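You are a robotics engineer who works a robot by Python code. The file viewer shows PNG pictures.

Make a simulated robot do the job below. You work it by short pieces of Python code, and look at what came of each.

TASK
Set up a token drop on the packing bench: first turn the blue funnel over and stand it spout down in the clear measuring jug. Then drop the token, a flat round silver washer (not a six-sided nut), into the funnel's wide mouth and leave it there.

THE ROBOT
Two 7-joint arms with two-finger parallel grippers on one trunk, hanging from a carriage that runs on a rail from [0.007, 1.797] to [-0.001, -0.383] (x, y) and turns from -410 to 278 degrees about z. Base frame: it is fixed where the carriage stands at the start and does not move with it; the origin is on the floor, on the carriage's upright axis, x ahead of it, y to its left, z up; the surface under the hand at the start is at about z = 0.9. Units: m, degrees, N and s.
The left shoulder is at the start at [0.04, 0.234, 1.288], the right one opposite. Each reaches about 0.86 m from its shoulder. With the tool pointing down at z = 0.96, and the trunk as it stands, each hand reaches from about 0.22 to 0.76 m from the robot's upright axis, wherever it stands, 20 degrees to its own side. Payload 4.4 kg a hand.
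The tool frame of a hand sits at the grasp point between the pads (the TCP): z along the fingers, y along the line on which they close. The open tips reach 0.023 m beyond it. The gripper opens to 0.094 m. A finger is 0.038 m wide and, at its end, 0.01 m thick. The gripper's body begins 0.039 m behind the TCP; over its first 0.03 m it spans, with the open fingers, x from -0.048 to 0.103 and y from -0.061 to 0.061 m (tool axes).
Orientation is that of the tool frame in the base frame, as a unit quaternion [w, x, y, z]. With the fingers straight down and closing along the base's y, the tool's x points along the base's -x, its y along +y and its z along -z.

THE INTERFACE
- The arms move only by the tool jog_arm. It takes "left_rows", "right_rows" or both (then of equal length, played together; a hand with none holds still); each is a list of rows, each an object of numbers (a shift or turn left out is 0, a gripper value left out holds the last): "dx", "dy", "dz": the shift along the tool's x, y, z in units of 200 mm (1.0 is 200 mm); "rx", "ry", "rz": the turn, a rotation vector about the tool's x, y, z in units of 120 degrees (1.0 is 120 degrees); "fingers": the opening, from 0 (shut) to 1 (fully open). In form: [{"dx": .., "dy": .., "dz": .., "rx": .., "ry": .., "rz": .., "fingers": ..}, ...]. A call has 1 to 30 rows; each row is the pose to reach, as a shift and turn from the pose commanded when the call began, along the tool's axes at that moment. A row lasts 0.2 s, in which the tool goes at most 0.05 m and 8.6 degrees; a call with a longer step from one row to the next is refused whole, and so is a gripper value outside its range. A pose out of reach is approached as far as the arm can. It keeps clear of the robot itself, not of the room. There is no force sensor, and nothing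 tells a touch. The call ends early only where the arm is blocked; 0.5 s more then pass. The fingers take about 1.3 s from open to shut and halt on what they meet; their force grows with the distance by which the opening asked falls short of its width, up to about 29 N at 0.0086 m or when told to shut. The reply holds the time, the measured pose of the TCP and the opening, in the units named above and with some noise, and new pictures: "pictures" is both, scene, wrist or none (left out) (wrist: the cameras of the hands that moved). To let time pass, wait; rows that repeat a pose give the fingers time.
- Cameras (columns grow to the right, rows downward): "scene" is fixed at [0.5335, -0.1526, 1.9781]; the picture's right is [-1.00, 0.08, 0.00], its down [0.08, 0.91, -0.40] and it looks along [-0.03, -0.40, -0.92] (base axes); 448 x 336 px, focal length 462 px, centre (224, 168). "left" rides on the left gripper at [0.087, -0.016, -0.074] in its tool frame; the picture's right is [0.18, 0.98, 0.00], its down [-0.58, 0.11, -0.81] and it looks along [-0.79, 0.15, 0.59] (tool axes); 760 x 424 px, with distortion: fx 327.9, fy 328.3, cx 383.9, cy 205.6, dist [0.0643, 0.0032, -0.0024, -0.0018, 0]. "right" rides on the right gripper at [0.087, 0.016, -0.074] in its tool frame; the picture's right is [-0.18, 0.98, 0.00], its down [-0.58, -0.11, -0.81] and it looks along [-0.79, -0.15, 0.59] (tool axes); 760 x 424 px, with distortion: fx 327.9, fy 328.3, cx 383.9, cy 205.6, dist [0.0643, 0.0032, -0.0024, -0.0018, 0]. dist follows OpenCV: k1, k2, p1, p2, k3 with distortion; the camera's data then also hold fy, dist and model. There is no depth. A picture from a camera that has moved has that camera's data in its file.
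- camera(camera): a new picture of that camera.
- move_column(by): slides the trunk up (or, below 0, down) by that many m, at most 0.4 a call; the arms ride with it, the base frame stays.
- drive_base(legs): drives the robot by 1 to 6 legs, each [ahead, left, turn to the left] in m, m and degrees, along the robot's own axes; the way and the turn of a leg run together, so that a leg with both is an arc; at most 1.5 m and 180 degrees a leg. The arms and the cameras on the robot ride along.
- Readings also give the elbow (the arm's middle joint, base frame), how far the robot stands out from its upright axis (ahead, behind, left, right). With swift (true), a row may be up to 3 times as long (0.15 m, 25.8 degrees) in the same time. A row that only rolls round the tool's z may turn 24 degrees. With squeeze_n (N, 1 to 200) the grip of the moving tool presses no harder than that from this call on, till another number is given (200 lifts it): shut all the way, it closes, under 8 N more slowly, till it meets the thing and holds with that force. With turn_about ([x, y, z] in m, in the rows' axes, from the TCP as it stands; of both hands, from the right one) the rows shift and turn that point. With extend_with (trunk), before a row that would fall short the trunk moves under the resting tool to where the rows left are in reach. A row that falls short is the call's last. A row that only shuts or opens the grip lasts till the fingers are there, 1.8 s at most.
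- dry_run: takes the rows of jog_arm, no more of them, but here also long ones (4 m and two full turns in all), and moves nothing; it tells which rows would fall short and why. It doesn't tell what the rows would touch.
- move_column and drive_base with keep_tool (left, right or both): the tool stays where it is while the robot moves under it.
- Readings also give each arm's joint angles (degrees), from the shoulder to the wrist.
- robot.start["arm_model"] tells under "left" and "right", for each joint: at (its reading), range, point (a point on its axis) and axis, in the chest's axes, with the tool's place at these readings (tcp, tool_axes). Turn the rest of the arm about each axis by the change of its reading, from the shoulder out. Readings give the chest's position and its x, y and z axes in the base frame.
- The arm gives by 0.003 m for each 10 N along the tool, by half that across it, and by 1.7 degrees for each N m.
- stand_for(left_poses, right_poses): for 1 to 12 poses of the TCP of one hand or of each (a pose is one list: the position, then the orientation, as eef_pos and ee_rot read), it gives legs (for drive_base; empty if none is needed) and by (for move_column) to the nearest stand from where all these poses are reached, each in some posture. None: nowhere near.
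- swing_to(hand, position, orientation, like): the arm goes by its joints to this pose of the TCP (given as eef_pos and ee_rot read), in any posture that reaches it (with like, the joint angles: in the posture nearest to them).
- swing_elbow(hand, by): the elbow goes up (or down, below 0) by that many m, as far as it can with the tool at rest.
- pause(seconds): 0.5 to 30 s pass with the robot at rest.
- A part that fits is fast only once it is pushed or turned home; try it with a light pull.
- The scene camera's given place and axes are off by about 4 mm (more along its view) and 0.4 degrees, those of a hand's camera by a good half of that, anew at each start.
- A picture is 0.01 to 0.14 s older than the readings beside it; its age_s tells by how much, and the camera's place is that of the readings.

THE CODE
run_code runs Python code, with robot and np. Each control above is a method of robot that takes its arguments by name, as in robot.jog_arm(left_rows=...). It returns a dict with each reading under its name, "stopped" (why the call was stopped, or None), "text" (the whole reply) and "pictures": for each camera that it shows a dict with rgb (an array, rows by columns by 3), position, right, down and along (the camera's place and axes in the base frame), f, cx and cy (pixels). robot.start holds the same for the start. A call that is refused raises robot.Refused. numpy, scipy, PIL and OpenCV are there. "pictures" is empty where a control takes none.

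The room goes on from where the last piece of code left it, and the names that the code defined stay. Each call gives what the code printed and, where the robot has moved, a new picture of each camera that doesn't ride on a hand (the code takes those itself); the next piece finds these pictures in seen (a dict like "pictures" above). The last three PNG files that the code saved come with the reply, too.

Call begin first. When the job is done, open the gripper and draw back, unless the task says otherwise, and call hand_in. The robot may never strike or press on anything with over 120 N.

Request:
begin()

```text
The code runs in /workdir/runs/start0.
time: 0.0
left_eef_pos: [0.5395, -0.0736, 1.273]
left_ee_rot: [0.0, 0.0, 1.0, 0.0]
left_grip_width: 0.0939
left_joint angles: [89.8, -1.5, -63.3, 71.8, 80.8, -115.2, 71.2]
left_elbow: [0.414, 0.1957, 1.3041]
right_eef_pos: [0.3097, -0.4135, 1.3276]
right_ee_rot: [0.0, 0.001, 1.0, 0.0]
right_grip_width: 0.0939
right_joint angles: [16.4, 119.4, 2.6, 124.8, 124.7, -89.7, 31.1]
right_elbow: [0.0185, -0.5582, 1.4738]
trunk travel left (down, up): [-0.425, 0.345]
robot x, y, heading: [0.0017, -0.0013, -0.2]
stands out: [0.588, 0.094, 0.3, 0.644]
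chest position: [-0.0009, 0.0006, 1.2878]
chest axes: [[1.0, 0.0, 0.0], [0.0, 1.0, 0.0], [0.0, 0.0, 1.0]]
at 0 s; pictures: scene
```

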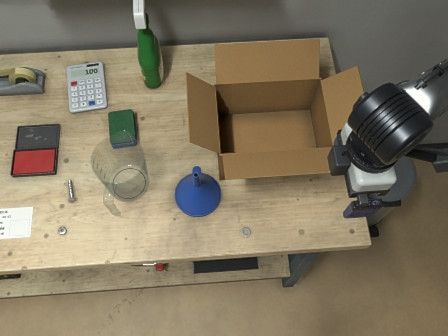

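```python
from PIL import Image
import cv2, json
print({k:v for k,v in robot.start.items() if k not in ('pictures','text')})
p=robot.start['pictures']['scene']
print({k:v for k,v in p.items() if k!='rgb'})
Image.fromarray(p['rgb']).resize((1344,1008),Image.LANCZOS).save('s.png')
for c in ('left','right'):
    r=robot.camera(camera=c)
    q=r['pictures'][c]
    print({k:v for k,v in q.items() if k!='rgb'})
    Image.fromarray(q['rgb']).save(c+'.png')
```

```text
{'stopped': None, 'time': 0.0, 'left_eef_pos': [0.5395, -0.0736, 1.273], 'left_ee_rot': [0.0, 0.0, 1.0, 0.0], 'left_grip_width': 0.0939, 'left_joint angles': [89.8, -1.5, -63.3, 71.8, 80.8, -115.2, 71.2], 'left_elbow': [0.414, 0.1957, 1.3041], 'right_eef_pos': [0.3097, -0.4135, 1.3276], 'right_ee_rot': [0.0, 0.001, 1.0, 0.0], 'right_grip_width': 0.0939, 'right_joint angles': [16.4, 119.4, 2.6, 124.8, 124.7, -89.7, 31.1], 'right_elbow': [0.0185, -0.5582, 1.4738], 'trunk travel left (down, up)': [-0.425, 0.345], 'robot x, y, heading': [0.0017, -0.0013, -0.2], 'stands out': [0.588, 0.094, 0.3, 0.644], 'chest position': [-0.0009, 0.0006, 1.2878], 'chest axes': [[1.0, 0.0, 0.0], [0.0, 1.0, 0.0], [0.0, 0.0, 1.0]], 'arm_model': {'left': {'at': [89.77, -1.51, -63.34, 71.76, 80.83, -115.17, 71.2], 'range': [[-66.0, 170.0], [-23.0, 147.0], [-147.0, 147.0], [2.0, 144.0], [-164.0, 164.0], [-115.0, 115.0], [-172.0, 172.0]], 'point': [[0.04, 0.1614, 0.0], [0.04, 0.2344, 0.0], [0.1523, 0.2314, -0.0004], [0.4137, 0.1966, 0.0126], [0.474, 0.1153, 0.0523], [0.5387, -0.0743, 0.1464], [0.5387, -0.0743, 0.0914]], 'axis': [[0.0, -1.0, 0.0], [0.0039, 0.0, 1.0], [-0.9996, 0.0263, 0.0039], [-0.0153, -0.4486, -0.8936], [-0.2923, 0.8567, -0.4251], [-0.9464, -0.3229, 0.0], [0.0001, -0.0002, 1.0]], 'slides': [False, False, False, False, False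, False, False], 'tcp': [0.5387, -0.0743, -0.0156], 'tool_axes': [[-1.0, -0.0007, 0.0001], [-0.0007, 1.0, 0.0002], [-0.0001, 0.0002, -1.0]]}, 'right': {'at': [16.41, 119.41, 2.64, 124.81, 124.74, -89.69, 31.1], 'range': [[-66.0, 170.0], [-23.0, 147.0], [-147.0, 147.0], [2.0, 144.0], [-164.0, 164.0], [-115.0, 115.0], [-172.0, 172.0]], 'point': [[0.04, -0.1614, 0.0], [0.04, -0.2343, 0.0], [0.0244, -0.3322, 0.0529], [0.0176, -0.5599, 0.1865], [0.1202, -0.5281, 0.2037], [0.3098, -0.4139, 0.2025], [0.3098, -0.4139, 0.1475]], 'axis': [[0.0, -1.0, 0.0], [-0.9592, 0.0, -0.2826], [-0.1388, -0.8711, 0.4711], [-0.2901, 0.4906, 0.8217], [0.8567, 0.5158, -0.0055], [0.5158, -0.8567, 0.0002], [0.0001, -0.0002, -1.0]], 'slides': [False, False, False, False, False, False, False], 'tcp': [0.3098, -0.414, 0.0405], 'tool_axes': [[-1.0, 0.0007, -0.0001], [0.0007, 1.0, -0.0002], [0.0001, -0.0002, -1.0]]}}}
{'position': array([ 0.5335, -0.1526,  1.9781]), 'right': array([-0.9964,  0.0844,  0.    ]), 'down': array([ 0.0774,  0.914 , -0.3984]), 'along': array([-0.0336, -0.3969, -0.9172]), 'f': 461.6, 'cx': 224.0, 'cy': 168.0, 'age_s': 0.086}
{'position': array([ 0.4507, -0.0894,  1.3472]), 'right': array([-0.185 ,  0.9828,  0.0015]), 'down': array([0.5834, 0.1085, 0.8049]), 'along': array([ 0.7909,  0.1498, -0.5935]), 'f': 327.9, 'cx': 383.9, 'cy': 205.6, 'fy': 328.3, 'dist': array([ 0.0643,  0.0032, -0.0024, -0.0018,  0.    ]), 'model': 'radial', 'age_s': 0.09}
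{'position': array([ 0.2217, -0.3972,  1.4042]), 'right': array([0.1844, 0.9829, 0.0017]), 'down': array([ 0.5818, -0.1106,  0.8059]), 'along': array([ 0.7922, -0.1476, -0.5921]), 'f': 327.9, 'cx': 383.9, 'cy': 205.6, 'fy': 328.3, 'dist': array([ 0.0643,  0.0032, -0.0024, -0.0018,  0.    ]), 'model': 'radial', 'age_s': 0.098}
at 0 s; pictures: s.png, left.png, right.png
```

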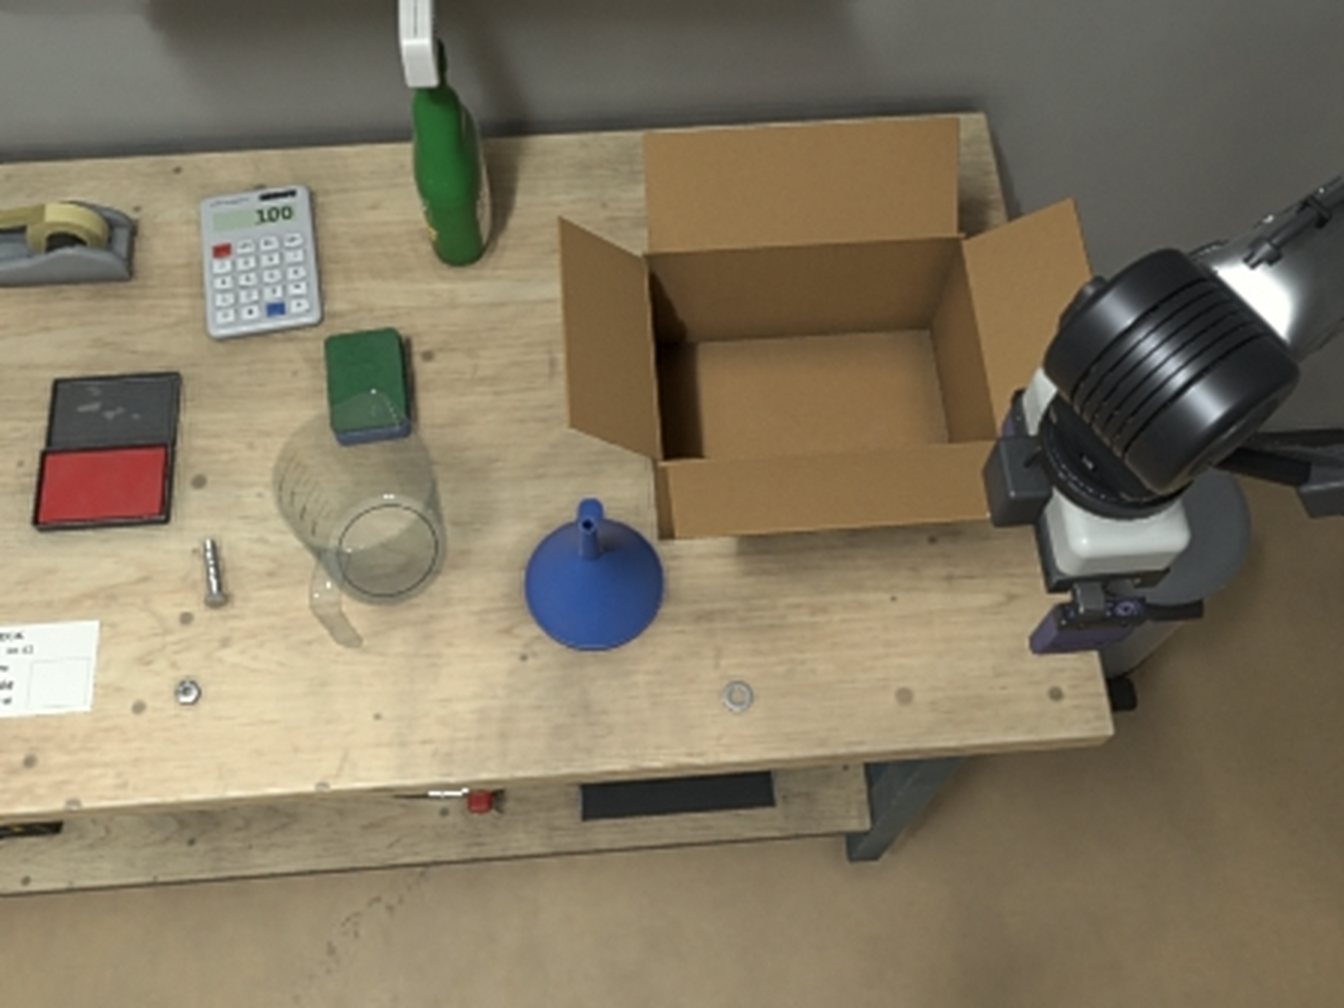

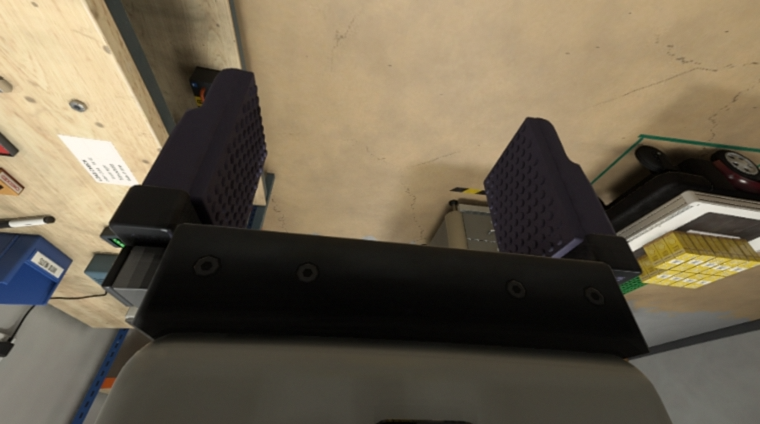

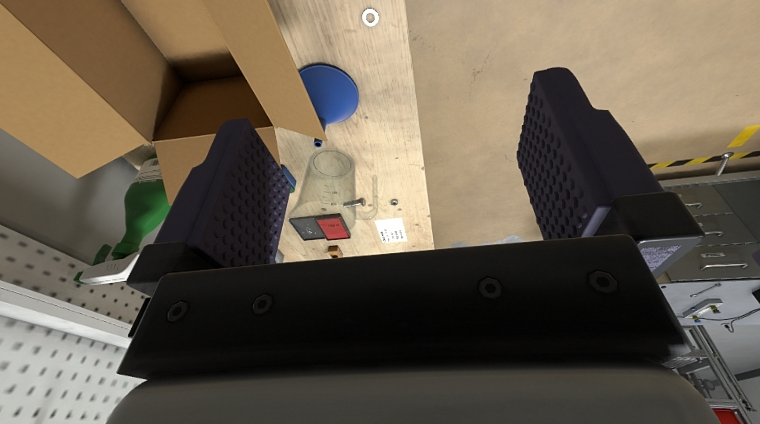

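```python
from scipy.spatial.transform import Rotation as Rot
np.set_printoptions(precision=4,suppress=True)
def ray(p,u,v):
    if 'dist' in p:
        K=np.array([[p['f'],0,p['cx']],[0,p.get('fy',p['f']),p['cy']],[0,0,1]])
        x,y=cv2.undistortPoints(np.array([[[u,v]]],float),K,np.array(p['dist'],float))[0,0]
    else:
        x=(u-p['cx'])/p['f'];y=(v-p['cy'])/p['f']
    d=np.array(p['along'])+x*np.array(p['right'])+y*np.array(p['down'])
    return np.array(p['position']),d/np.linalg.norm(d)
def onz(p,u,v,z):
    o,d=ray(p,u,v); return o+d*(z-o[2])/d[2]
def proj(p,X):
    X=np.atleast_2d(X)-p['position']
    c=np.stack([X@p['right'],X@p['down'],X@p['along']],1)
    K=np.array([[p['f'],0,p['cx']],[0,p.get('fy',p['f']),p['cy']],[0,0,1]])
    D=np.array(p.get('dist',np.zeros(5)),float)
    return cv2.projectPoints(c,np.zeros(3),np.zeros(3),K,D)[0][:,0]
def tri(obs):
    A=np.zeros((3,3));b=np.zeros(3)
    rs=[ray(*o) for o in obs]
    for o,d in rs:
        M=np.eye(3)-np.outer(d,d);A+=M;b+=M@o
    X=np.linalg.solve(A,b)
    return X,[float(np.linalg.norm(np.cross(X-o,d))) for o,d in rs]
def crop(p,u0,v0,u1,v1,s,name):
    Image.fromarray(p['rgb'][v0:v1,u0:u1]).resize(((u1-u0)*s,(v1-v0)*s),Image.BICUBIC).save(name)
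S0=robot.start['pictures']['scene']; R0=q
for n,(u,v) in dict(washer=(737,696),nut=(187,692),funnel=(594,584),jugb=(390,548),edge1=(0,812),edge2=(1112,735),back=(985,113),boxc=(660,540)).items():
    print(n,onz(S0,u/3-1/3,v/3-1/3,0.9))
print(tri([(S0,737/3-1/3,696/3-1/3),(R0,370.5,17.5)]))
print(tri([(S0,187/3-1/3,692/3-1/3),(R0,394.5,202.5)]))
print('tip',tri([(S0,588/3-1/3,525/3-1/3),(R0,318,143)]))
crop(S0,80,110,260,250,7,'s.png')
crop(R0,270,0,440,250,5,'r.png')
```

```text
washer [ 0.457  -0.4486  0.9   ]
nut [ 0.8961 -0.4891  0.9   ]
funnel [ 0.5652 -0.5536  0.9   ]
jugb [ 0.7335 -0.6     0.9   ]
edge1 [ 1.0351 -0.4049  0.9   ]
edge2 [ 0.1645 -0.392   0.9   ]
back [ 0.1582 -1.0058  0.9   ]
boxc [ 0.5076 -0.5881  0.9   ]
(array([ 0.4556, -0.4586,  0.8716]), [0.00222710018315925, 0.0022271001831592665])
(array([ 0.8996, -0.4938,  0.8907]), [0.0016943512769667692, 0.0016943512769667503])
tip (array([ 0.5636, -0.565 ,  1.0082]), [0.003461328788297832, 0.003461328788297797])
at 0 s; pictures: s.png, r.png
```

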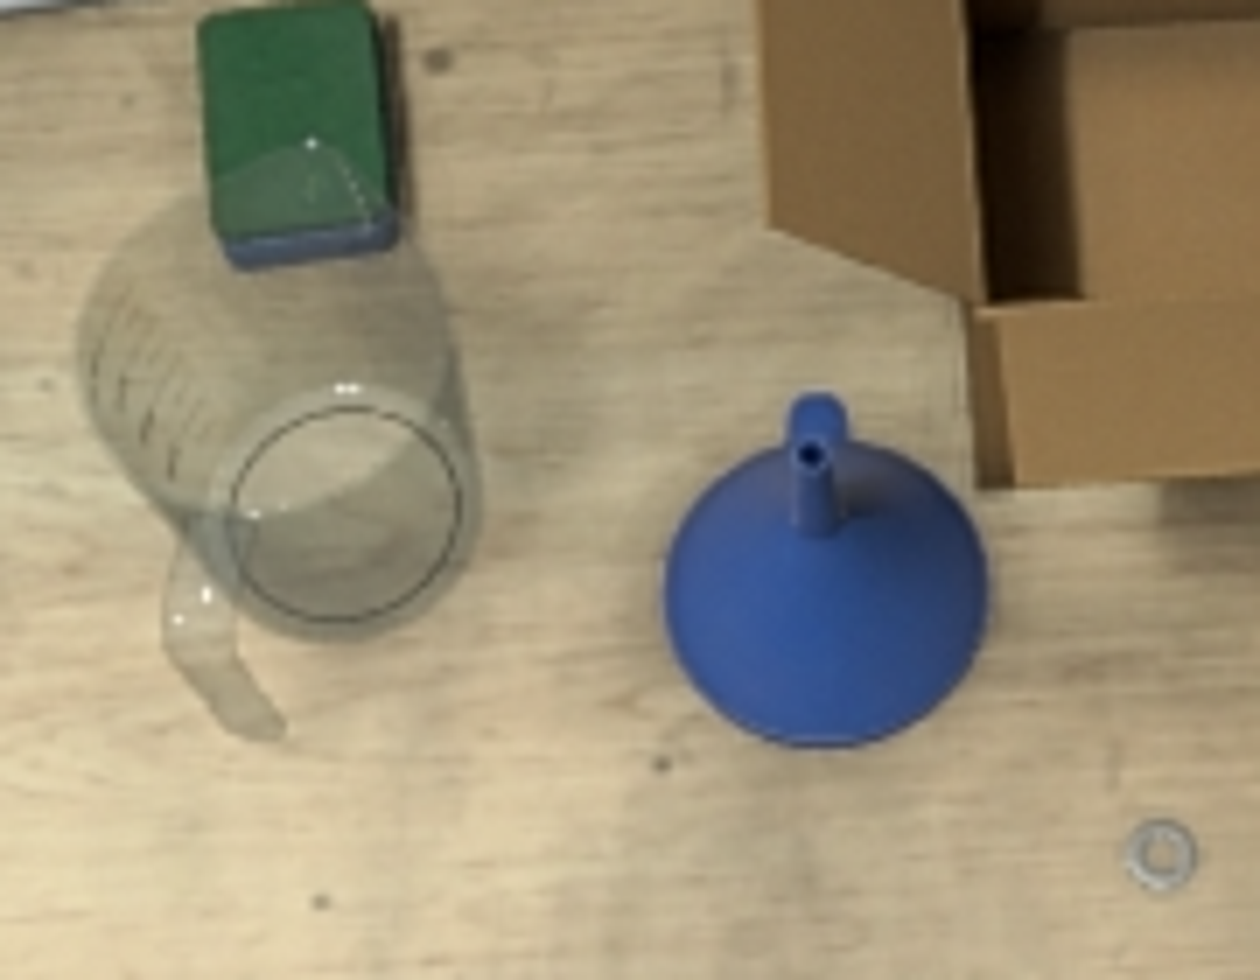

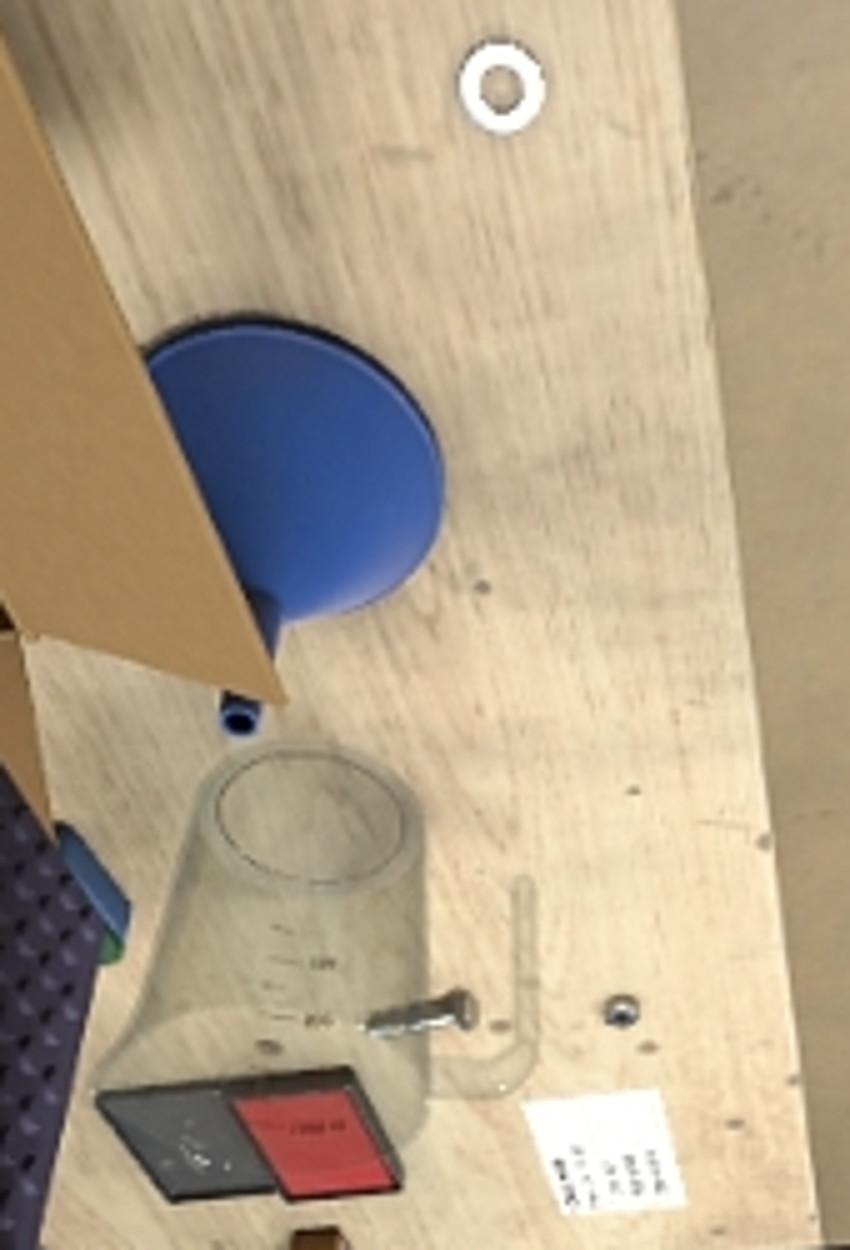

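```python
def s3(u,v): return (S0,u/3-1/3,v/3-1/3)
print('flap outer',tri([s3(674,537),(R0,327.2,140.2)]))
print('box top corner',tri([s3(659,461),(R0,276,127)]))
print('side flap',tri([s3(560,217),(R0,154,141)]))
print('jug lip',tri([(S0,80+311/7-.5,110+142/7-.5),(R0,270+97/5-.5,1093/5-.5)]))
print('jug bottom',tri([(S0,80+347/7-.5,110+514/7-.5),(R0,270+311/5-.5,817/5-.5)]))
print('knot',tri([(S0,80+661/7-.5,110+765/7-.5),(R0,270+482/5-.5,587/5-.5)]))
print('knot',tri([(S0,80+321/7-.5,110+902/7-.5),(R0,270+633/5-.5,791/5-.5)]))
AM=robot.start['arm_model']
def fk(hand,qj,chest=None):
    m=AM[hand]; T=np.eye(4); pts=[]
    for i in range(7):
        a=np.array(m['axis'][i]);a=a/np.linalg.norm(a);pt=np.array(m['point'][i])
        pts.append(T[:3,:3]@pt+T[:3,3])
        R=Rot.from_rotvec(a*np.radians(qj[i]-m['at'][i])).as_matrix()
        J=np.eye(4);J[:3,:3]=R;J[:3,3]=pt-R@pt
        T=T@J
    P=T[:3,:3]@np.array(m['tcp'])+T[:3,3]; Rm=T[:3,:3]@np.array(m['tool_axes']).T
    pts=np.array(pts)
    if chest is not None:
        cp,cR=chest; P=cR@P+cp;Rm=cR@Rm;pts=pts@cR.T+cp
    return P,Rm,pts
for h in ('left','right'):
    print(fk(h,[0]*7))
print(r['text'])
```

```text
flap outer (array([ 0.5018, -0.5219,  1.0765]), [0.003401688976220958, 0.0034016889762208905])
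box top corner (array([ 0.5058, -0.6041,  1.0293]), [0.0035324684346004793, 0.0035324684346002056])
side flap (array([ 0.573 , -0.8954,  0.9346]), [0.000110922482979324, 0.00011092248297915615])
jug lip (array([ 0.7211, -0.6796,  1.0346]), [0.0028450293232905382, 0.002845029323290627])
jug bottom (array([ 0.7393, -0.6114,  0.8784]), [0.0036544342619325874, 0.0036544342619327375])
knot (array([ 0.6292, -0.506 ,  0.8765]), [0.0030883583460503132, 0.003088358346050323])
knot (array([ 0.7488, -0.4649,  0.8796]), [0.002609679193560855, 0.0026096791935607635])
(array([ 0.0402,  0.2343, -0.862 ]), array([[-1.    , -0.0001,  0.0001],
       [-0.0001,  1.    ,  0.    ],
       [-0.0001,  0.    , -1.    ]]), array([[ 0.04  ,  0.1614,  0.    ],
       [ 0.04  ,  0.2344,  0.    ],
       [ 0.0401,  0.2344, -0.1123],
       [ 0.0713,  0.2344, -0.3745],
       [ 0.0401,  0.2343, -0.4787],
       [ 0.0401,  0.2343, -0.7   ],
       [ 0.0401,  0.2343, -0.755 ]]))
(array([ 0.0401, -0.2344, -0.8621]), array([[-1.    , -0.0003,  0.0001],
       [-0.0003,  1.    , -0.0001],
       [-0.0001, -0.0001, -1.    ]]), array([[ 0.04  , -0.1614,  0.    ],
       [ 0.04  , -0.2343,  0.    ],
       [ 0.04  , -0.2343, -0.1124],
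       [ 0.0713, -0.2343, -0.3746],
       [ 0.0401, -0.2343, -0.4788],
       [ 0.0401, -0.2343, -0.7001],
       [ 0.0401, -0.2343, -0.7551]]))
taken
at 0 s; pictures: none, as the robot has not moved
```

```python
ST={'r':robot.start}
def upd(r):
    ST['r']=r
    if r.get('stopped'): print('STOPPED:',r['stopped'])
    return r
def q2R(q): return Rot.from_quat([q[1],q[2],q[3],q[0]]).as_matrix()
def R2q(R):
    x,y,z,w=Rot.from_matrix(R).as_quat(); return [float(w),float(x),float(y),float(z)]
def pose(h): 
    r=ST['r']; return np.array(r[h+'_eef_pos']),q2R(r[h+'_ee_rot'])
def chest():
    r=ST['r']; return np.array(r['chest position']),np.array(r['chest axes']).T
def Rzx(z,x):
    z=np.array(z,float);z/=np.linalg.norm(z);x=np.array(x,float);x=x-z*(x@z);x/=np.linalg.norm(x)
    return np.stack([x,np.cross(z,x),z],1)
def mkrows(h,wps,step=0.03,ang=6.0,fingers=None,start=None):
    P0,R0_=start if start is not None else pose(h); rows=[];Pa,Ra=P0,R0_
    for P,R in wps:
        P=Pa if P is None else np.array(P,float); R=Ra if R is None else R
        rv=Rot.from_matrix(Ra.T@R).as_rotvec()
        n=max(1,int(np.ceil(np.linalg.norm(P-Pa)/step)),int(np.ceil(np.degrees(np.linalg.norm(rv))/ang)))
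        for i in range(1,n+1):
            t=i/n;Pi=Pa+(P-Pa)*t;Ri=Ra@Rot.from_rotvec(rv*t).as_matrix()
            d=R0_.T@(Pi-P0)/0.2; w=np.degrees(Rot.from_matrix(R0_.T@Ri).as_rotvec())/120
            row=dict(dx=float(d[0]),dy=float(d[1]),dz=float(d[2]),rx=float(w[0]),ry=float(w[1]),rz=float(w[2]))
            if fingers is not None: row['fingers']=fingers
            rows.append(row)
        Pa,Ra=P,R
    return rows
def show(h):
    r=ST['r'];P,R=pose(h)
    print(h,'P',P,'z',R[:,2],'x',R[:,0],'w',r[h+'_grip_width'],'q',r[h+'_joint angles'],'elb',r[h+'_elbow'],'chest',r['chest position'])
def go(h,wps,step=0.03,ang=6.0,fingers=None,**kw):
    rows=mkrows(h,wps,step,ang,fingers)
    assert len(rows)<=30,len(rows)
    r=upd(robot.jog_arm(**{h+'_rows':rows},**kw)); show(h); return r
def dry(h,wps,step=0.045,ang=8.0):
    rows=mkrows(h,wps,step,ang)
    r=robot.dry_run(**{h+'_rows':rows}); print(len(rows),r['text']); return r
def cam(c,name=None):
    p=robot.camera(camera=c)['pictures'][c]
    if name: Image.fromarray(p['rgb']).save(name)
    return p
go('right',[(None,Rzx([0,0,-1],[0,1,0]))],ang=8)
Ra=cam('right','r1.png')
go('right',[(None,Rzx([0,0,-1],[0.7,0.7,0]))],ang=8)
Rb=cam('right','r2.png')
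print(ST['r']['text'])
```

```text
right P [ 0.3095 -0.4136  1.3275] z [ 0.  0. -1.] x [0. 1. 0.] w 0.0939 q [16.1, 131.0, -5.0, 124.8, 130.6, -79.3, 113.0] elb [0.0034, -0.5183, 1.5298] chest [-0.0009, 0.0006, 1.2875]
right P [ 0.309  -0.4144  1.3288] z [-0.0018 -0.0008 -1.    ] x [ 0.7099  0.7043 -0.0018] w 0.0939 q [15.2, 136.2, -7.8, 124.6, 133.8, -75.2, 154.1] elb [-0.002, -0.4971, 1.5561] chest [0.0004, -0.0001, 1.288]
time: 4.6
left_eef_pos: [0.5395, -0.0736, 1.273]
left_ee_rot: [0.0, 0.0, 1.0, 0.0]
left_grip_width: 0.0939
left_joint angles: [89.8, -1.5, -63.3, 71.7, 80.9, -115.2, 71.2]
left_elbow: [0.4132, 0.1968, 1.3007]
right_eef_pos: [0.309, -0.4144, 1.3288]
right_ee_rot: [0.0, 0.925, 0.381, -0.001]
right_grip_width: 0.0939
right_joint angles: [15.2, 136.2, -7.8, 124.6, 133.8, -75.2, 154.1]
right_elbow: [-0.002, -0.4971, 1.5561]
right joints allow a turn about the tool's z of: [20.0, -350.0]
trunk travel left (down, up): [-0.425, 0.345]
robot x, y, heading: [0.0017, -0.0013, -0.2]
stands out: [0.588, 0.094, 0.3, 0.577]
chest position: [0.0004, -0.0001, 1.288]
chest axes: [[1.0, 0.0, 0.0], [0.0, 1.0, 0.0], [0.0, 0.0, 1.0]]
at 5 s; pictures: scene, r1.png, r2.png
```

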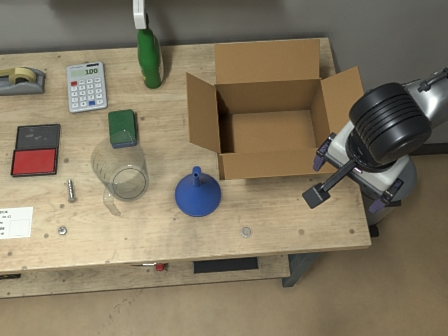

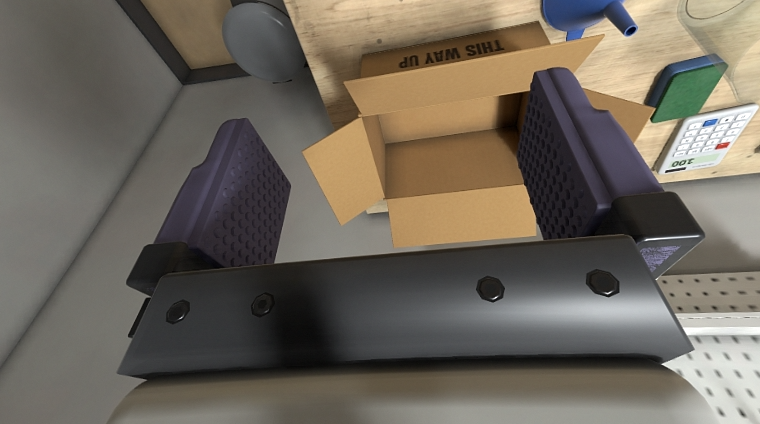

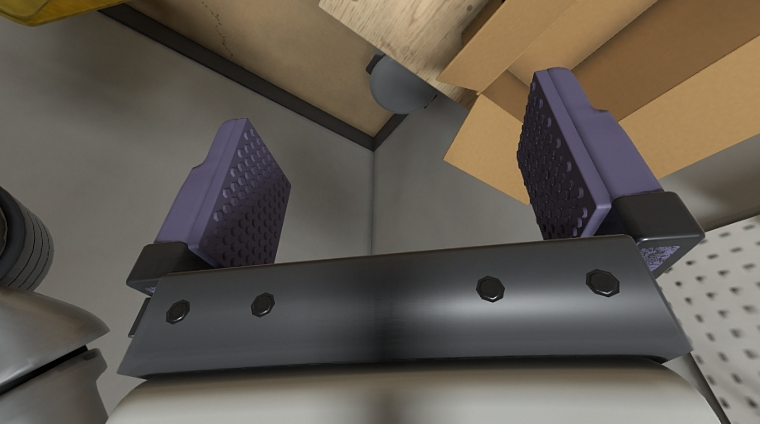

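```python
print(onz(Ra,183,84,0.1),onz(Rb,374,151,0.1),onz(Rb,100,10,0.1))
print('tip',tri([s3(588,525),(R0,317.5,143),(Ra,632,30)]))
print('flap',tri([s3(674,537),(R0,327.2,140.2),(Ra,604,35)]))
print('flap other',tri([(Ra,344,82),(Rb,438,80)]))
print('side flap',tri([s3(560,217),(Ra,654,109)]))
from scipy.optimize import least_squares
def chest_at(y,hd,z=1.288): return np.array([0,y,z]),Rot.from_euler('z',hd,degrees=True).as_matrix()
def ik(h,P,R,ch,q0,w=0.002):
    rg=np.array(AM[h]['range']);q0=np.clip(np.array(q0,float),rg[:,0]+3.1,rg[:,1]-3.1)
    def f(q):
        p,r,_=fk(h,q,ch)
        return np.r_[(p-P)*10,Rot.from_matrix(R.T@r).as_rotvec(),w*np.radians(q-q0)]
    s=least_squares(f,q0,bounds=(rg[:,0]+3,rg[:,1]-3))
    return s.x,np.linalg.norm(s.fun[:6]),fk(h,s.x,ch)[2][3]
rng=np.random.default_rng(0)
def iks(h,P,R,ch,n=10):
    rg=np.array(AM[h]['range']);out=[]
    for i in range(n):
        q,e,el=ik(h,np.array(P),R,ch,rng.uniform(rg[:,0],rg[:,1]))
        if e<0.005: out.append((min((q-rg[:,0]).min(),(rg[:,1]-q).min()),q,el))
    out.sort(key=lambda t:-t[0])
    for m,q,el in out[:4]: print('   m%.0f'%m,q.round(0),el.round(2))
    return out
for y,hd,z in [(-0.3,-30,1.288),(-0.2,-45,1.288),(-0.1,-60,1.25)]:
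    ch=chest_at(y,hd,z);print(y,hd,z)
    print(' L');iks('left',[0.564,-0.565,0.985],Rzx([0,-1,0],[0,0,1]),ch,6)
    print(' R down');iks('right',[0.67,-0.55,1.05],Rzx([0,0,-1],[-0.7,0.7,0]),ch,4)
```

```text
[-0.6965 -1.0353  0.1   ] [-0.7031 -1.037   0.1   ] [-0.6855  0.1361  0.1   ]
tip (array([ 0.563 , -0.5659,  1.013 ]), [0.006181621043603911, 0.0027678585338273775, 0.005064969408881353])
flap (array([ 0.5007, -0.523 ,  1.0801]), [0.0058730282978218815, 0.0014225873332298481, 0.004748556604309974])
flap other (array([ 0.2435, -0.5295,  1.0804]), [0.0022866324069690117, 0.0022866324069692693])
side flap (array([ 0.5813, -0.6972,  1.103 ]), [0.06581321850600458, 0.06581321850600474])
-0.3 -30 1.288
 L
   m37 [  50.   31.  -75.   77.   11.   19. -135.] [ 0.46 -0.11  1.08]
   m22 [ 23.  -1.  -6.  77. -96.  55. -77.] [ 0.3  -0.21  0.96]
   m22 [ 23.  -1.  -5.  77. -97.  56. -77.] [ 0.3  -0.22  0.96]
 R down
-0.2 -45 1.288
 L
   m49 [ 32.  26. -39.  77. -52.  18. -90.] [ 0.44 -0.1   1.01]
   m27 [ 23.   4.  -2.  77. -96.  45. -75.] [ 0.34 -0.17  0.96]
 R down
-0.1 -60 1.25
 L
   m38 [  38.   40.  -47.   80.    7.    5. -134.] [ 0.52 -0.08  1.03]
   m23 [  82.   42. -124.   80.  -76.  -41.  -10.] [ 0.57 -0.15  1.19]
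   m8 [ 90. -15. 139.  80. -11. -90.  42.] [ 0.34 -0.37  1.22]
   m3 [  41.  -20.   54.   80. -134.   73.  -87.] [ 0.26 -0.29  0.99]
 R down
at 5 s; pictures: none, as the robot has not moved
```

```python
Rd=Rzx([0,0,-1],[0,1,0])
go('right',[([0.40,-0.38,1.30],Rd),([0.55,-0.38,1.22],Rd),([0.56,-0.38,1.12],Rd)],step=0.04,ang=8)
Rc=cam('right','r1.png')
go('right',[([0.60,-0.40,1.12],Rzx([0,0,-1],[-0.5,0.87,0]))],step=0.04,ang=8)
Rdd=cam('right','r2.png')
```

```text
right P [ 0.5621 -0.3782  1.1214] z [ 0.0042  0.0014 -1.    ] x [-0.0028  1.      0.0014] w 0.0939 q [-53.5, 138.4, 28.3, 89.8, 121.4, -58.5, 114.1] elb [0.2875, -0.474, 1.4351] chest [-0.0005, -0.0001, 1.2887]
right P [ 0.5994 -0.4004  1.1191] z [-0.001  -0.0017 -1.    ] x [-0.5    0.866 -0.001] w 0.0939 q [-60.9, 138.2, 35.6, 78.1, 121.1, -64.3, 78.5] elb [0.3074, -0.4699, 1.4058] chest [-0.0004, -0.0001, 1.2887]
at 9 s; pictures: scene, r1.png, r2.png
```

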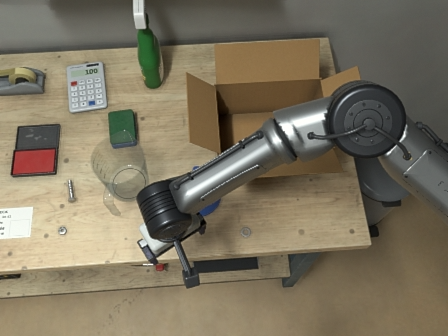

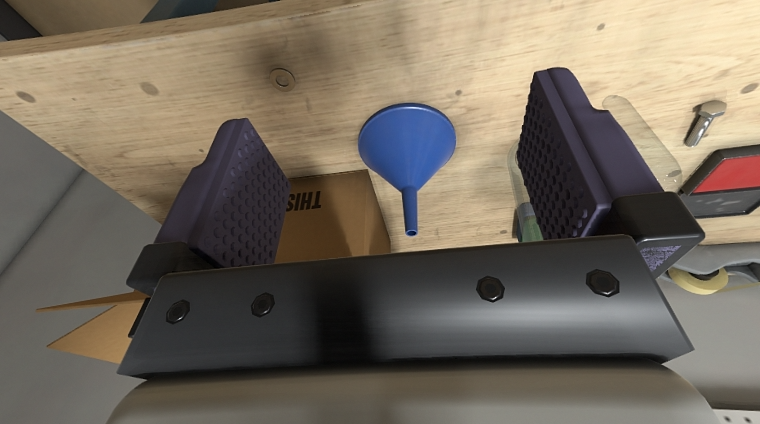

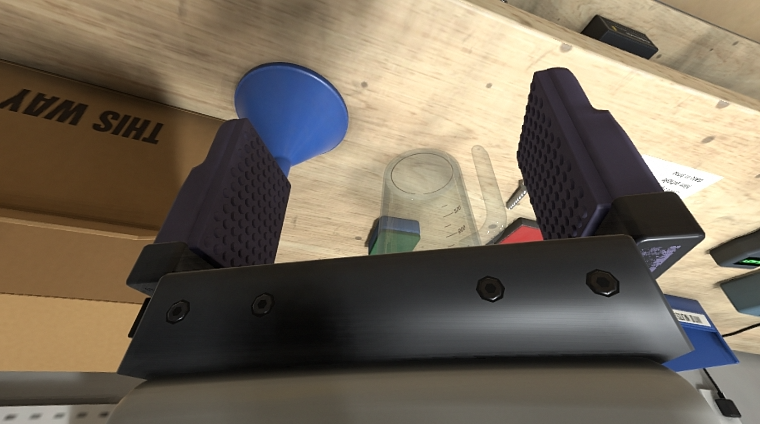

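```python
def tilt(az,t):  # tool leaning t deg from down toward azimuth az; camera behind
    d=np.array([np.cos(np.radians(az)),np.sin(np.radians(az)),0]);c,s=np.cos(np.radians(t)),np.sin(np.radians(t))
    return Rzx(d*s+np.array([0,0,-c]),-d*c+np.array([0,0,-s]))
go('right',[([0.64,-0.45,1.13],tilt(-57,18))],step=0.04,ang=8)
Re=cam('right','r1.png')
crop(Re,260,0,560,270,4,'c1.png')
crop(Rc,340,90,480,250,6,'c2.png')
```

```text
right P [ 0.6386 -0.4479  1.13  ] z [ 0.1636 -0.2576 -0.9523] x [-0.518   0.7991 -0.3051] w 0.0939 q [-59.9, 142.1, 29.9, 73.9, 108.2, -58.1, 80.5] elb [0.3192, -0.452, 1.4183] chest [-0.0006, -0.0001, 1.2886]
at 10 s; pictures: scene, r1.png, c1.png, c2.png
```

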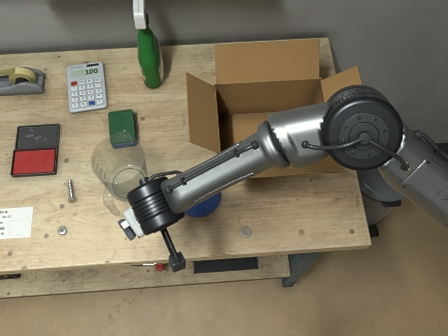

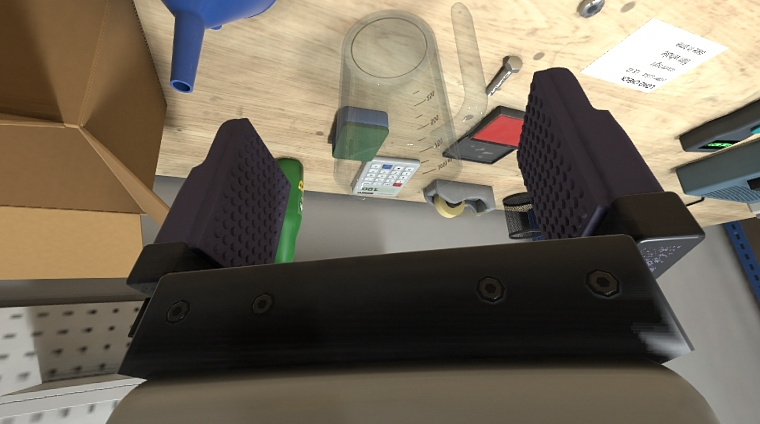

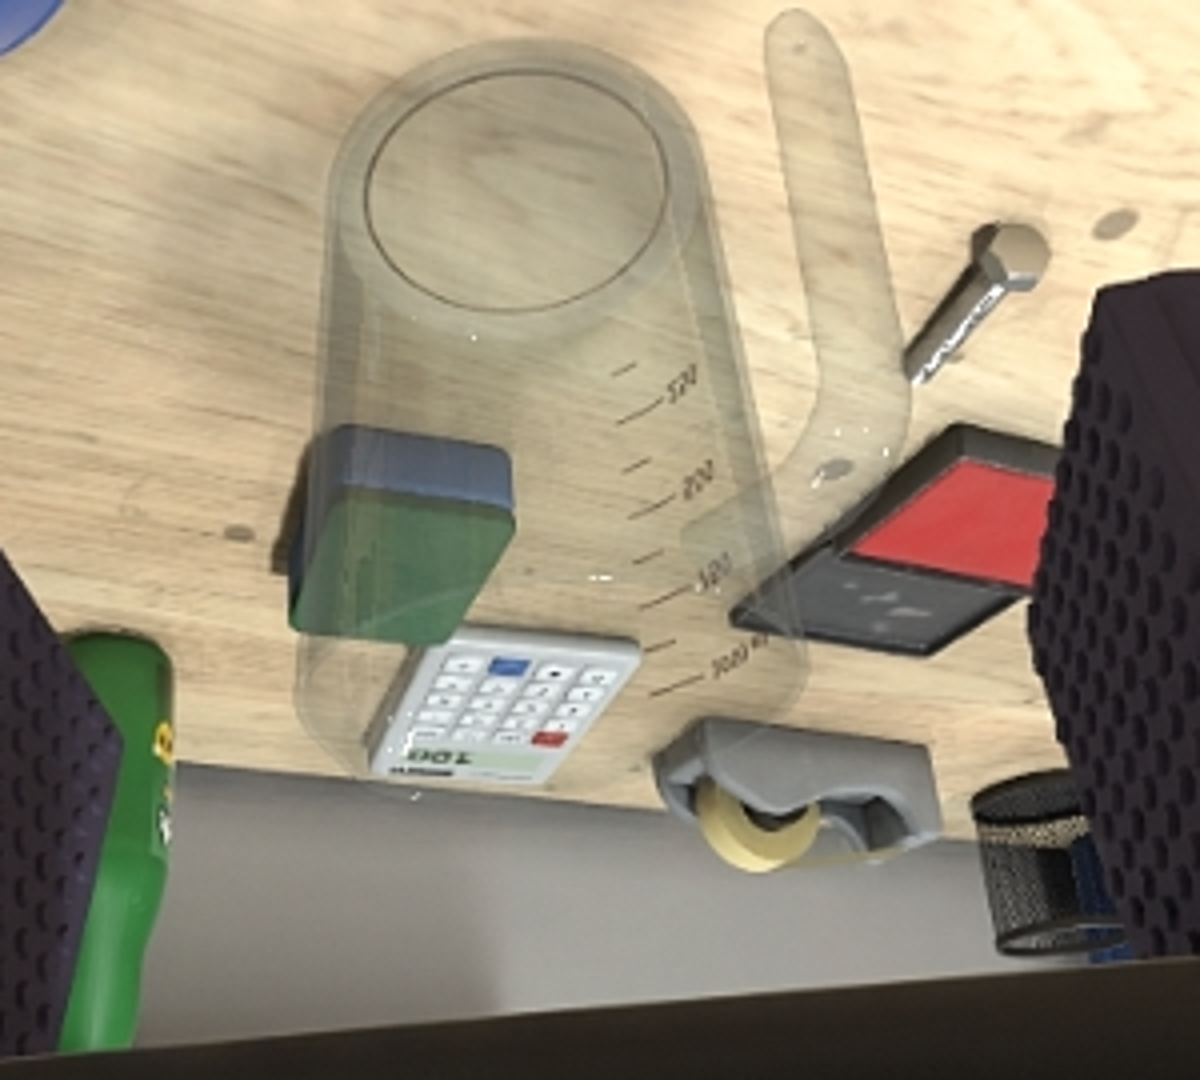

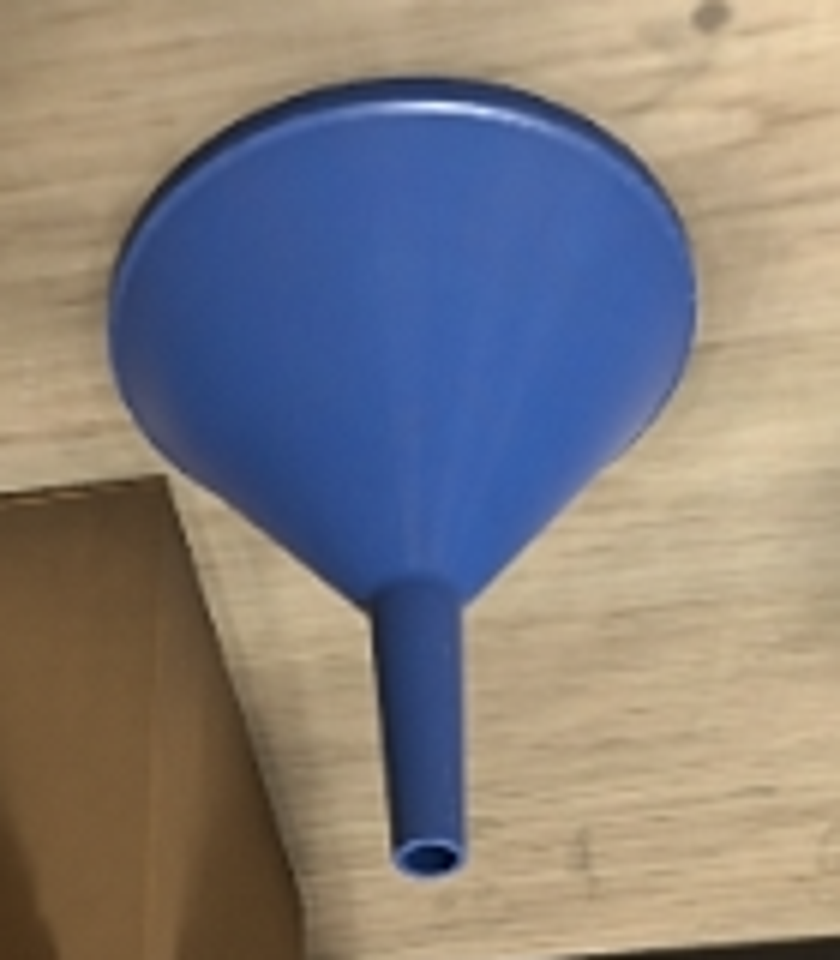

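```python
def cc(u0,v0,s): return lambda u,v:(u0+u/s-.5,v0+v/s-.5)
cs=cc(80,110,7);cr0=cc(270,0,5);cC=cc(340,90,6);cE=cc(260,0,4)
OB=dict(
tip=[(S0,*cs(810,456)),(R0,*cr0(239,718)),(Ra,632,30),(Rc,*cC(429,857)),(Re,181,86)],
kA=[(S0,*cs(661,765)),(R0,*cr0(482,587)),(Rc,*cC(711,16)),(Rdd,376,85)],
kB=[(S0,*cs(321,902)),(R0,*cr0(633,791)),(Rc,600,27),(Rdd,505,55)],
kC=[(S0,*cs(437,60)),(Re,*cE(238,533)),(Rdd,359,225)],
jb=[(S0,*cs(347,514)),(R0,*cr0(311,817)),(Rdd,422,173),(Re,*cE(516,190))],
wa=[(S0,*cs(1161,854)),(R0,*cr0(502,87)),(Rc,282.5,77)],
kD=[s3(904,696),(Rc,149,88.5)],
kE=[s3(1056,694),(Rc,25.5,96.5)],
flap=[s3(674,537),(R0,327.2,140.2),(Ra,604,35)],
lip=[(S0,*cs(311,142)),(R0,*cr0(97,1093)),(Re,*cE(415,797))],
boxb=[(S0,*cs(976,489)),(Rc,*cC(166,476))],
)
def adj(p,e):
    B=np.stack([p['right'],p['down'],p['along']],1)
    B2=B@Rot.from_rotvec(e[3:]).as_matrix()
    q=dict(p);q['position']=np.array(p['position'])+B@e[:3];q['right'],q['down'],q['along']=B2.T;return q
names=list(OB);X0=np.array([tri(OB[n])[0] for n in names])
def res(x):
    es,er=x[:6],x[6:12];X=x[12:].reshape(-1,3);o=[es[:3]/0.004,es[3:]/np.radians(.4),er[:3]/0.0025,er[3:]/np.radians(.25)]
    for n,Xi in zip(names,X):
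        for p,u,v in OB[n]:
            o.append((proj(adj(p,es if p is S0 else er),Xi)[0]-[u,v])/(0.4 if p is S0 else 0.8))
    return np.concatenate(o)
s=least_squares(res,np.r_[np.zeros(12),X0.ravel()],loss='soft_l1')
ES,ER=s.x[:6],s.x[6:12]
print(ES,ER,np.sqrt(np.mean(s.fun**2)))
for n,a,b in zip(names,X0,s.x[12:].reshape(-1,3)):print(n,a,b)
def fitcirc(obs,x0,fix=None):
    def f(x):
        o=[]
        t=np.linspace(0,2*np.pi,720)
        C=np.stack([x[0]+x[3]*np.cos(t),x[1]+x[3]*np.sin(t),x[2]+0*t],1)
        for p,pts in obs:
            for u,v in pts:
                X=onz(p,u,v,x[2]);o.append((np.hypot(X[0]-x[0],X[1]-x[1])-x[3])*1000)
        return np.array(o)
    s=least_squares(f,x0);return s.x,s.fun.round(1)
S0a=adj(S0,ES)
print('jug rim',fitcirc([(S0a,[cs(77,350),cs(95,285),cs(130,235),cs(200,190),cs(450,340),cs(425,250),cs(410,450),cs(330,500),cs(200,508),cs(100,430)]),
 (adj(Re,ER),[cE(296,690),cE(315,745),cE(809,670),cE(770,725),cE(690,765),cE(600,578),cE(400,606),cE(520,792)])],[0.74,-0.61,1.03,0.058]))
print('funnel rim',fitcirc([(S0a,[cs(664,597),cs(989,590),cs(822,748),cs(710,710),cs(940,705),cs(720,475),cs(930,470)]),
 (adj(Rc,ER),[cC(108,325),cC(697,295),cC(150,445),cC(660,415)]),(adj(Rdd,ER),[(235,100),(348,118)])],[0.565,-0.56,0.885,0.058]))
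```

```text
[ 0.0012  0.0004  0.0076  0.0109  0.0083 -0.0135] [-0.0027  0.0001  0.0027 -0.0006  0.0006 -0.0021] 5.184451840809469
tip [ 0.5563 -0.5608  1.0256] [ 0.5524 -0.5634  1.0264]
kA [ 0.6225 -0.5047  0.8935] [ 0.613  -0.5063  0.9019]
kB [ 0.7426 -0.4612  0.8846] [ 0.7287 -0.466   0.9004]
kC [ 0.6934 -0.7908  0.8873] [ 0.6893 -0.7949  0.8958]
jb [ 0.7303 -0.6091  0.8903] [ 0.7226 -0.6091  0.896 ]
wa [ 0.4494 -0.4566  0.8956] [ 0.4439 -0.4612  0.9003]
kD [ 0.3291 -0.4361  0.9201] [ 0.3107 -0.4522  0.9011]
kE [ 0.2073 -0.4308  0.9134] [ 0.1884 -0.4451  0.9004]
flap [ 0.5007 -0.523   1.0801] [ 0.4921 -0.5228  1.0902]
lip [ 0.7165 -0.6766  1.0417] [ 0.7099 -0.6775  1.0452]
boxb [ 0.5074 -0.5785  0.9235] [ 0.4969 -0.6005  0.9021]
jug rim (array([ 0.7213, -0.6072,  1.0459,  0.0593]), array([ 0.4,  0.3,  0.8,  0.3, -1.8, -2.2,  1.5,  0.5,  0.2, -1. ,  0.3,
        1.6, -0.1, -0.7, -0.3, -0.6,  0.7,  0.1]))
funnel rim (array([ 0.5525, -0.5626,  0.9098,  0.0576]), array([-0.7, -0.6,  0.3,  1.5,  0.6,  0.9,  0.7, -0.5, -1.1,  0.8, -0.1,
       -1.3, -0.5]))
at 10 s; pictures: none, as the robot has not moved
```

```python
nm={id(S0):'S0',id(R0):'R0',id(Ra):'Ra',id(Rc):'Rc',id(Rdd):'Rd',id(Re):'Re'}
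for n,Xi in zip(names,s.x[12:].reshape(-1,3)):
    print(n,[(nm[id(p)],(proj(adj(p,ES if p is S0 else ER),Xi)[0]-[u,v]).round(1).tolist()) for p,u,v in OB[n]])
for p in (R0,Ra,Rc,Rdd,Re):print({k:v for k,v in p.items() if k in('position','right','down','along','age_s')})
```

```text
tip [('S0', [0.3, 0.1]), ('R0', [1.2, 1.1]), ('Ra', [-1.2, 0.2]), ('Rc', [0.5, -0.6]), ('Re', [0.1, 0.4])]
kA [('S0', [-0.1, -0.3]), ('R0', [0.3, 0.5]), ('Rc', [0.7, -0.4]), ('Rd', [-11.6, -0.3])]
kB [('S0', [0.2, -0.2]), ('R0', [0.6, -0.4]), ('Rc', [0.7, -2.8]), ('Rd', [-16.4, 29.1])]
kC [('S0', [0.2, -0.0]), ('Re', [1.5, -1.3]), ('Rd', [-0.4, 10.9])]
jb [('S0', [-0.1, 0.0]), ('R0', [0.3, -0.7]), ('Rd', [-0.9, -0.6]), ('Re', [0.4, 1.0])]
wa [('S0', [-0.1, 0.3]), ('R0', [-0.0, -0.3]), ('Rc', [0.1, 0.5])]
kD [('S0', [-0.1, -0.2]), ('Rc', [-0.1, -0.2])]
kE [('S0', [-0.0, -0.1]), ('Rc', [-0.1, -0.1])]
flap [('S0', [-0.0, 0.1]), ('R0', [-0.1, -0.0]), ('Ra', [0.0, 0.1])]
lip [('S0', [-0.5, 0.2]), ('R0', [-0.1, 0.3]), ('Re', [-1.9, -0.1])]
boxb [('S0', [0.1, 0.0]), ('Rc', [0.2, 0.0])]
{'position': array([ 0.2217, -0.3972,  1.4042]), 'right': array([0.1844, 0.9829, 0.0017]), 'down': array([ 0.5818, -0.1106,  0.8059]), 'along': array([ 0.7922, -0.1476, -0.5921]), 'age_s': 0.098}
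{'position': array([ 0.3261, -0.3263,  1.4025]), 'right': array([ 0.9833, -0.1821, -0.0002]), 'down': array([-0.1075, -0.5812,  0.8066]), 'along': array([-0.147 , -0.7932, -0.591 ]), 'age_s': 0.088}
{'position': array([ 0.5775, -0.2912,  1.1946]), 'right': array([ 0.9836, -0.1804,  0.0019]), 'down': array([-0.1082, -0.5814,  0.8064]), 'along': array([-0.1444, -0.7934, -0.5914]), 'age_s': 0.099}
{'position': array([ 0.5693, -0.3153,  1.1935]), 'right': array([ 0.9428,  0.3336, -0.0021]), 'down': array([ 0.2  , -0.56 ,  0.804]), 'along': array([ 0.267 , -0.7584, -0.5946]), 'age_s': 0.078}
{'position': array([ 0.5952, -0.3504,  1.1723]), 'right': array([0.9206, 0.387 , 0.0522]), 'down': array([ 0.0796, -0.3168,  0.9451]), 'along': array([ 0.3822, -0.866 , -0.3225]), 'age_s': 0.092}
at 10 s; pictures: none, as the robot has not moved
```

```python
for n in ('kA','kB','kC'): OB[n]=[o for o in OB[n] if o[0] is not Rdd]
s=least_squares(res,s.x,loss='soft_l1');ES,ER=s.x[:6],s.x[6:12]
print(ES,ER,np.sqrt(np.mean(s.fun**2)))
PT=dict(zip(names,s.x[12:].reshape(-1,3)))
for n in names:print(n,PT[n])
S0a=adj(S0,ES)
def circ(c,r,n=60,ax=(0,0,1)):
    ax=np.array(ax,float);ax/=np.linalg.norm(ax);a=np.cross(ax,[0.1,1,0.05]);a/=np.linalg.norm(a);b=np.cross(ax,a)
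    t=np.linspace(0,2*np.pi,n,endpoint=False);return np.array(c)+r*(np.outer(np.cos(t),a)+np.outer(np.sin(t),b))
def over(p,box,sc,sets,name):
    u0,v0,u1,v1=box
    im=np.ascontiguousarray(np.array(Image.fromarray(p['rgb'][v0:v1,u0:u1]).resize(((u1-u0)*sc,(v1-v0)*sc),Image.BICUBIC)))
    cols=[(255,0,0),(255,255,0),(0,255,255),(255,0,255),(0,255,0)]
    for i,X in enumerate(sets):
        for u,v in proj(p,X):
            if abs(u)<5000 and abs(v)<5000: cv2.circle(im,(int((u-u0+.5)*sc),int((v-v0+.5)*sc)),2,cols[i%5],-1)
    Image.fromarray(im).save(name)
print('tab end',onz(S0a,*cs(817,393),0.903),'tab sides',onz(S0a,*cs(786,430),0.903),onz(S0a,*cs(849,430),0.903))
print('neck',[onz(adj(Rc,ER),*cC(418,600),z) for z in (0.96,0.965,0.97,0.975)])
sets=[circ([0.722,-0.608,1.046],0.059),circ([0.5525,-0.563,0.909],0.0576),circ([0.5525,-0.563,0.9],0.0576),circ([0.5525,-0.563,0.968],0.0075,16),circ([0.5525,-0.563,1.026],0.0055,12)]
over(adj(Re,ER),(140,0,500,220),4,sets,'c1.png')
over(adj(Rc,ER),(340,90,480,250),6,sets,'c2.png')
over(S0a,(80,110,260,250),7,sets,'c3.png')
```

```text
[ 0.0009  0.0003  0.009   0.0111  0.0086 -0.0116] [-0.0016  0.0002  0.003  -0.0006 -0.0015 -0.0026] 0.7749831702055567
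tip [ 0.5527 -0.5642  1.026 ]
kA [ 0.6125 -0.5067  0.9018]
kB [ 0.7283 -0.4675  0.902 ]
kC [ 0.6878 -0.7932  0.8995]
jb [ 0.7228 -0.6098  0.8957]
wa [ 0.4441 -0.4614  0.9003]
kD [ 0.3112 -0.4521  0.9016]
kE [ 0.1893 -0.4448  0.9012]
flap [ 0.492  -0.5229  1.0905]
lip [ 0.7097 -0.6779  1.0452]
boxb [ 0.4969 -0.601   0.9018]
tab end [ 0.5518 -0.6422  0.903 ] tab sides [ 0.5637 -0.6284  0.903 ] [ 0.5411 -0.6268  0.903 ]
neck [array([ 0.5514, -0.5811,  0.96  ]), array([ 0.5519, -0.575 ,  0.965 ]), array([ 0.5525, -0.5688,  0.97  ]), array([ 0.553 , -0.5626,  0.975 ])]
at 10 s; pictures: c1.png, c2.png, c3.png
```

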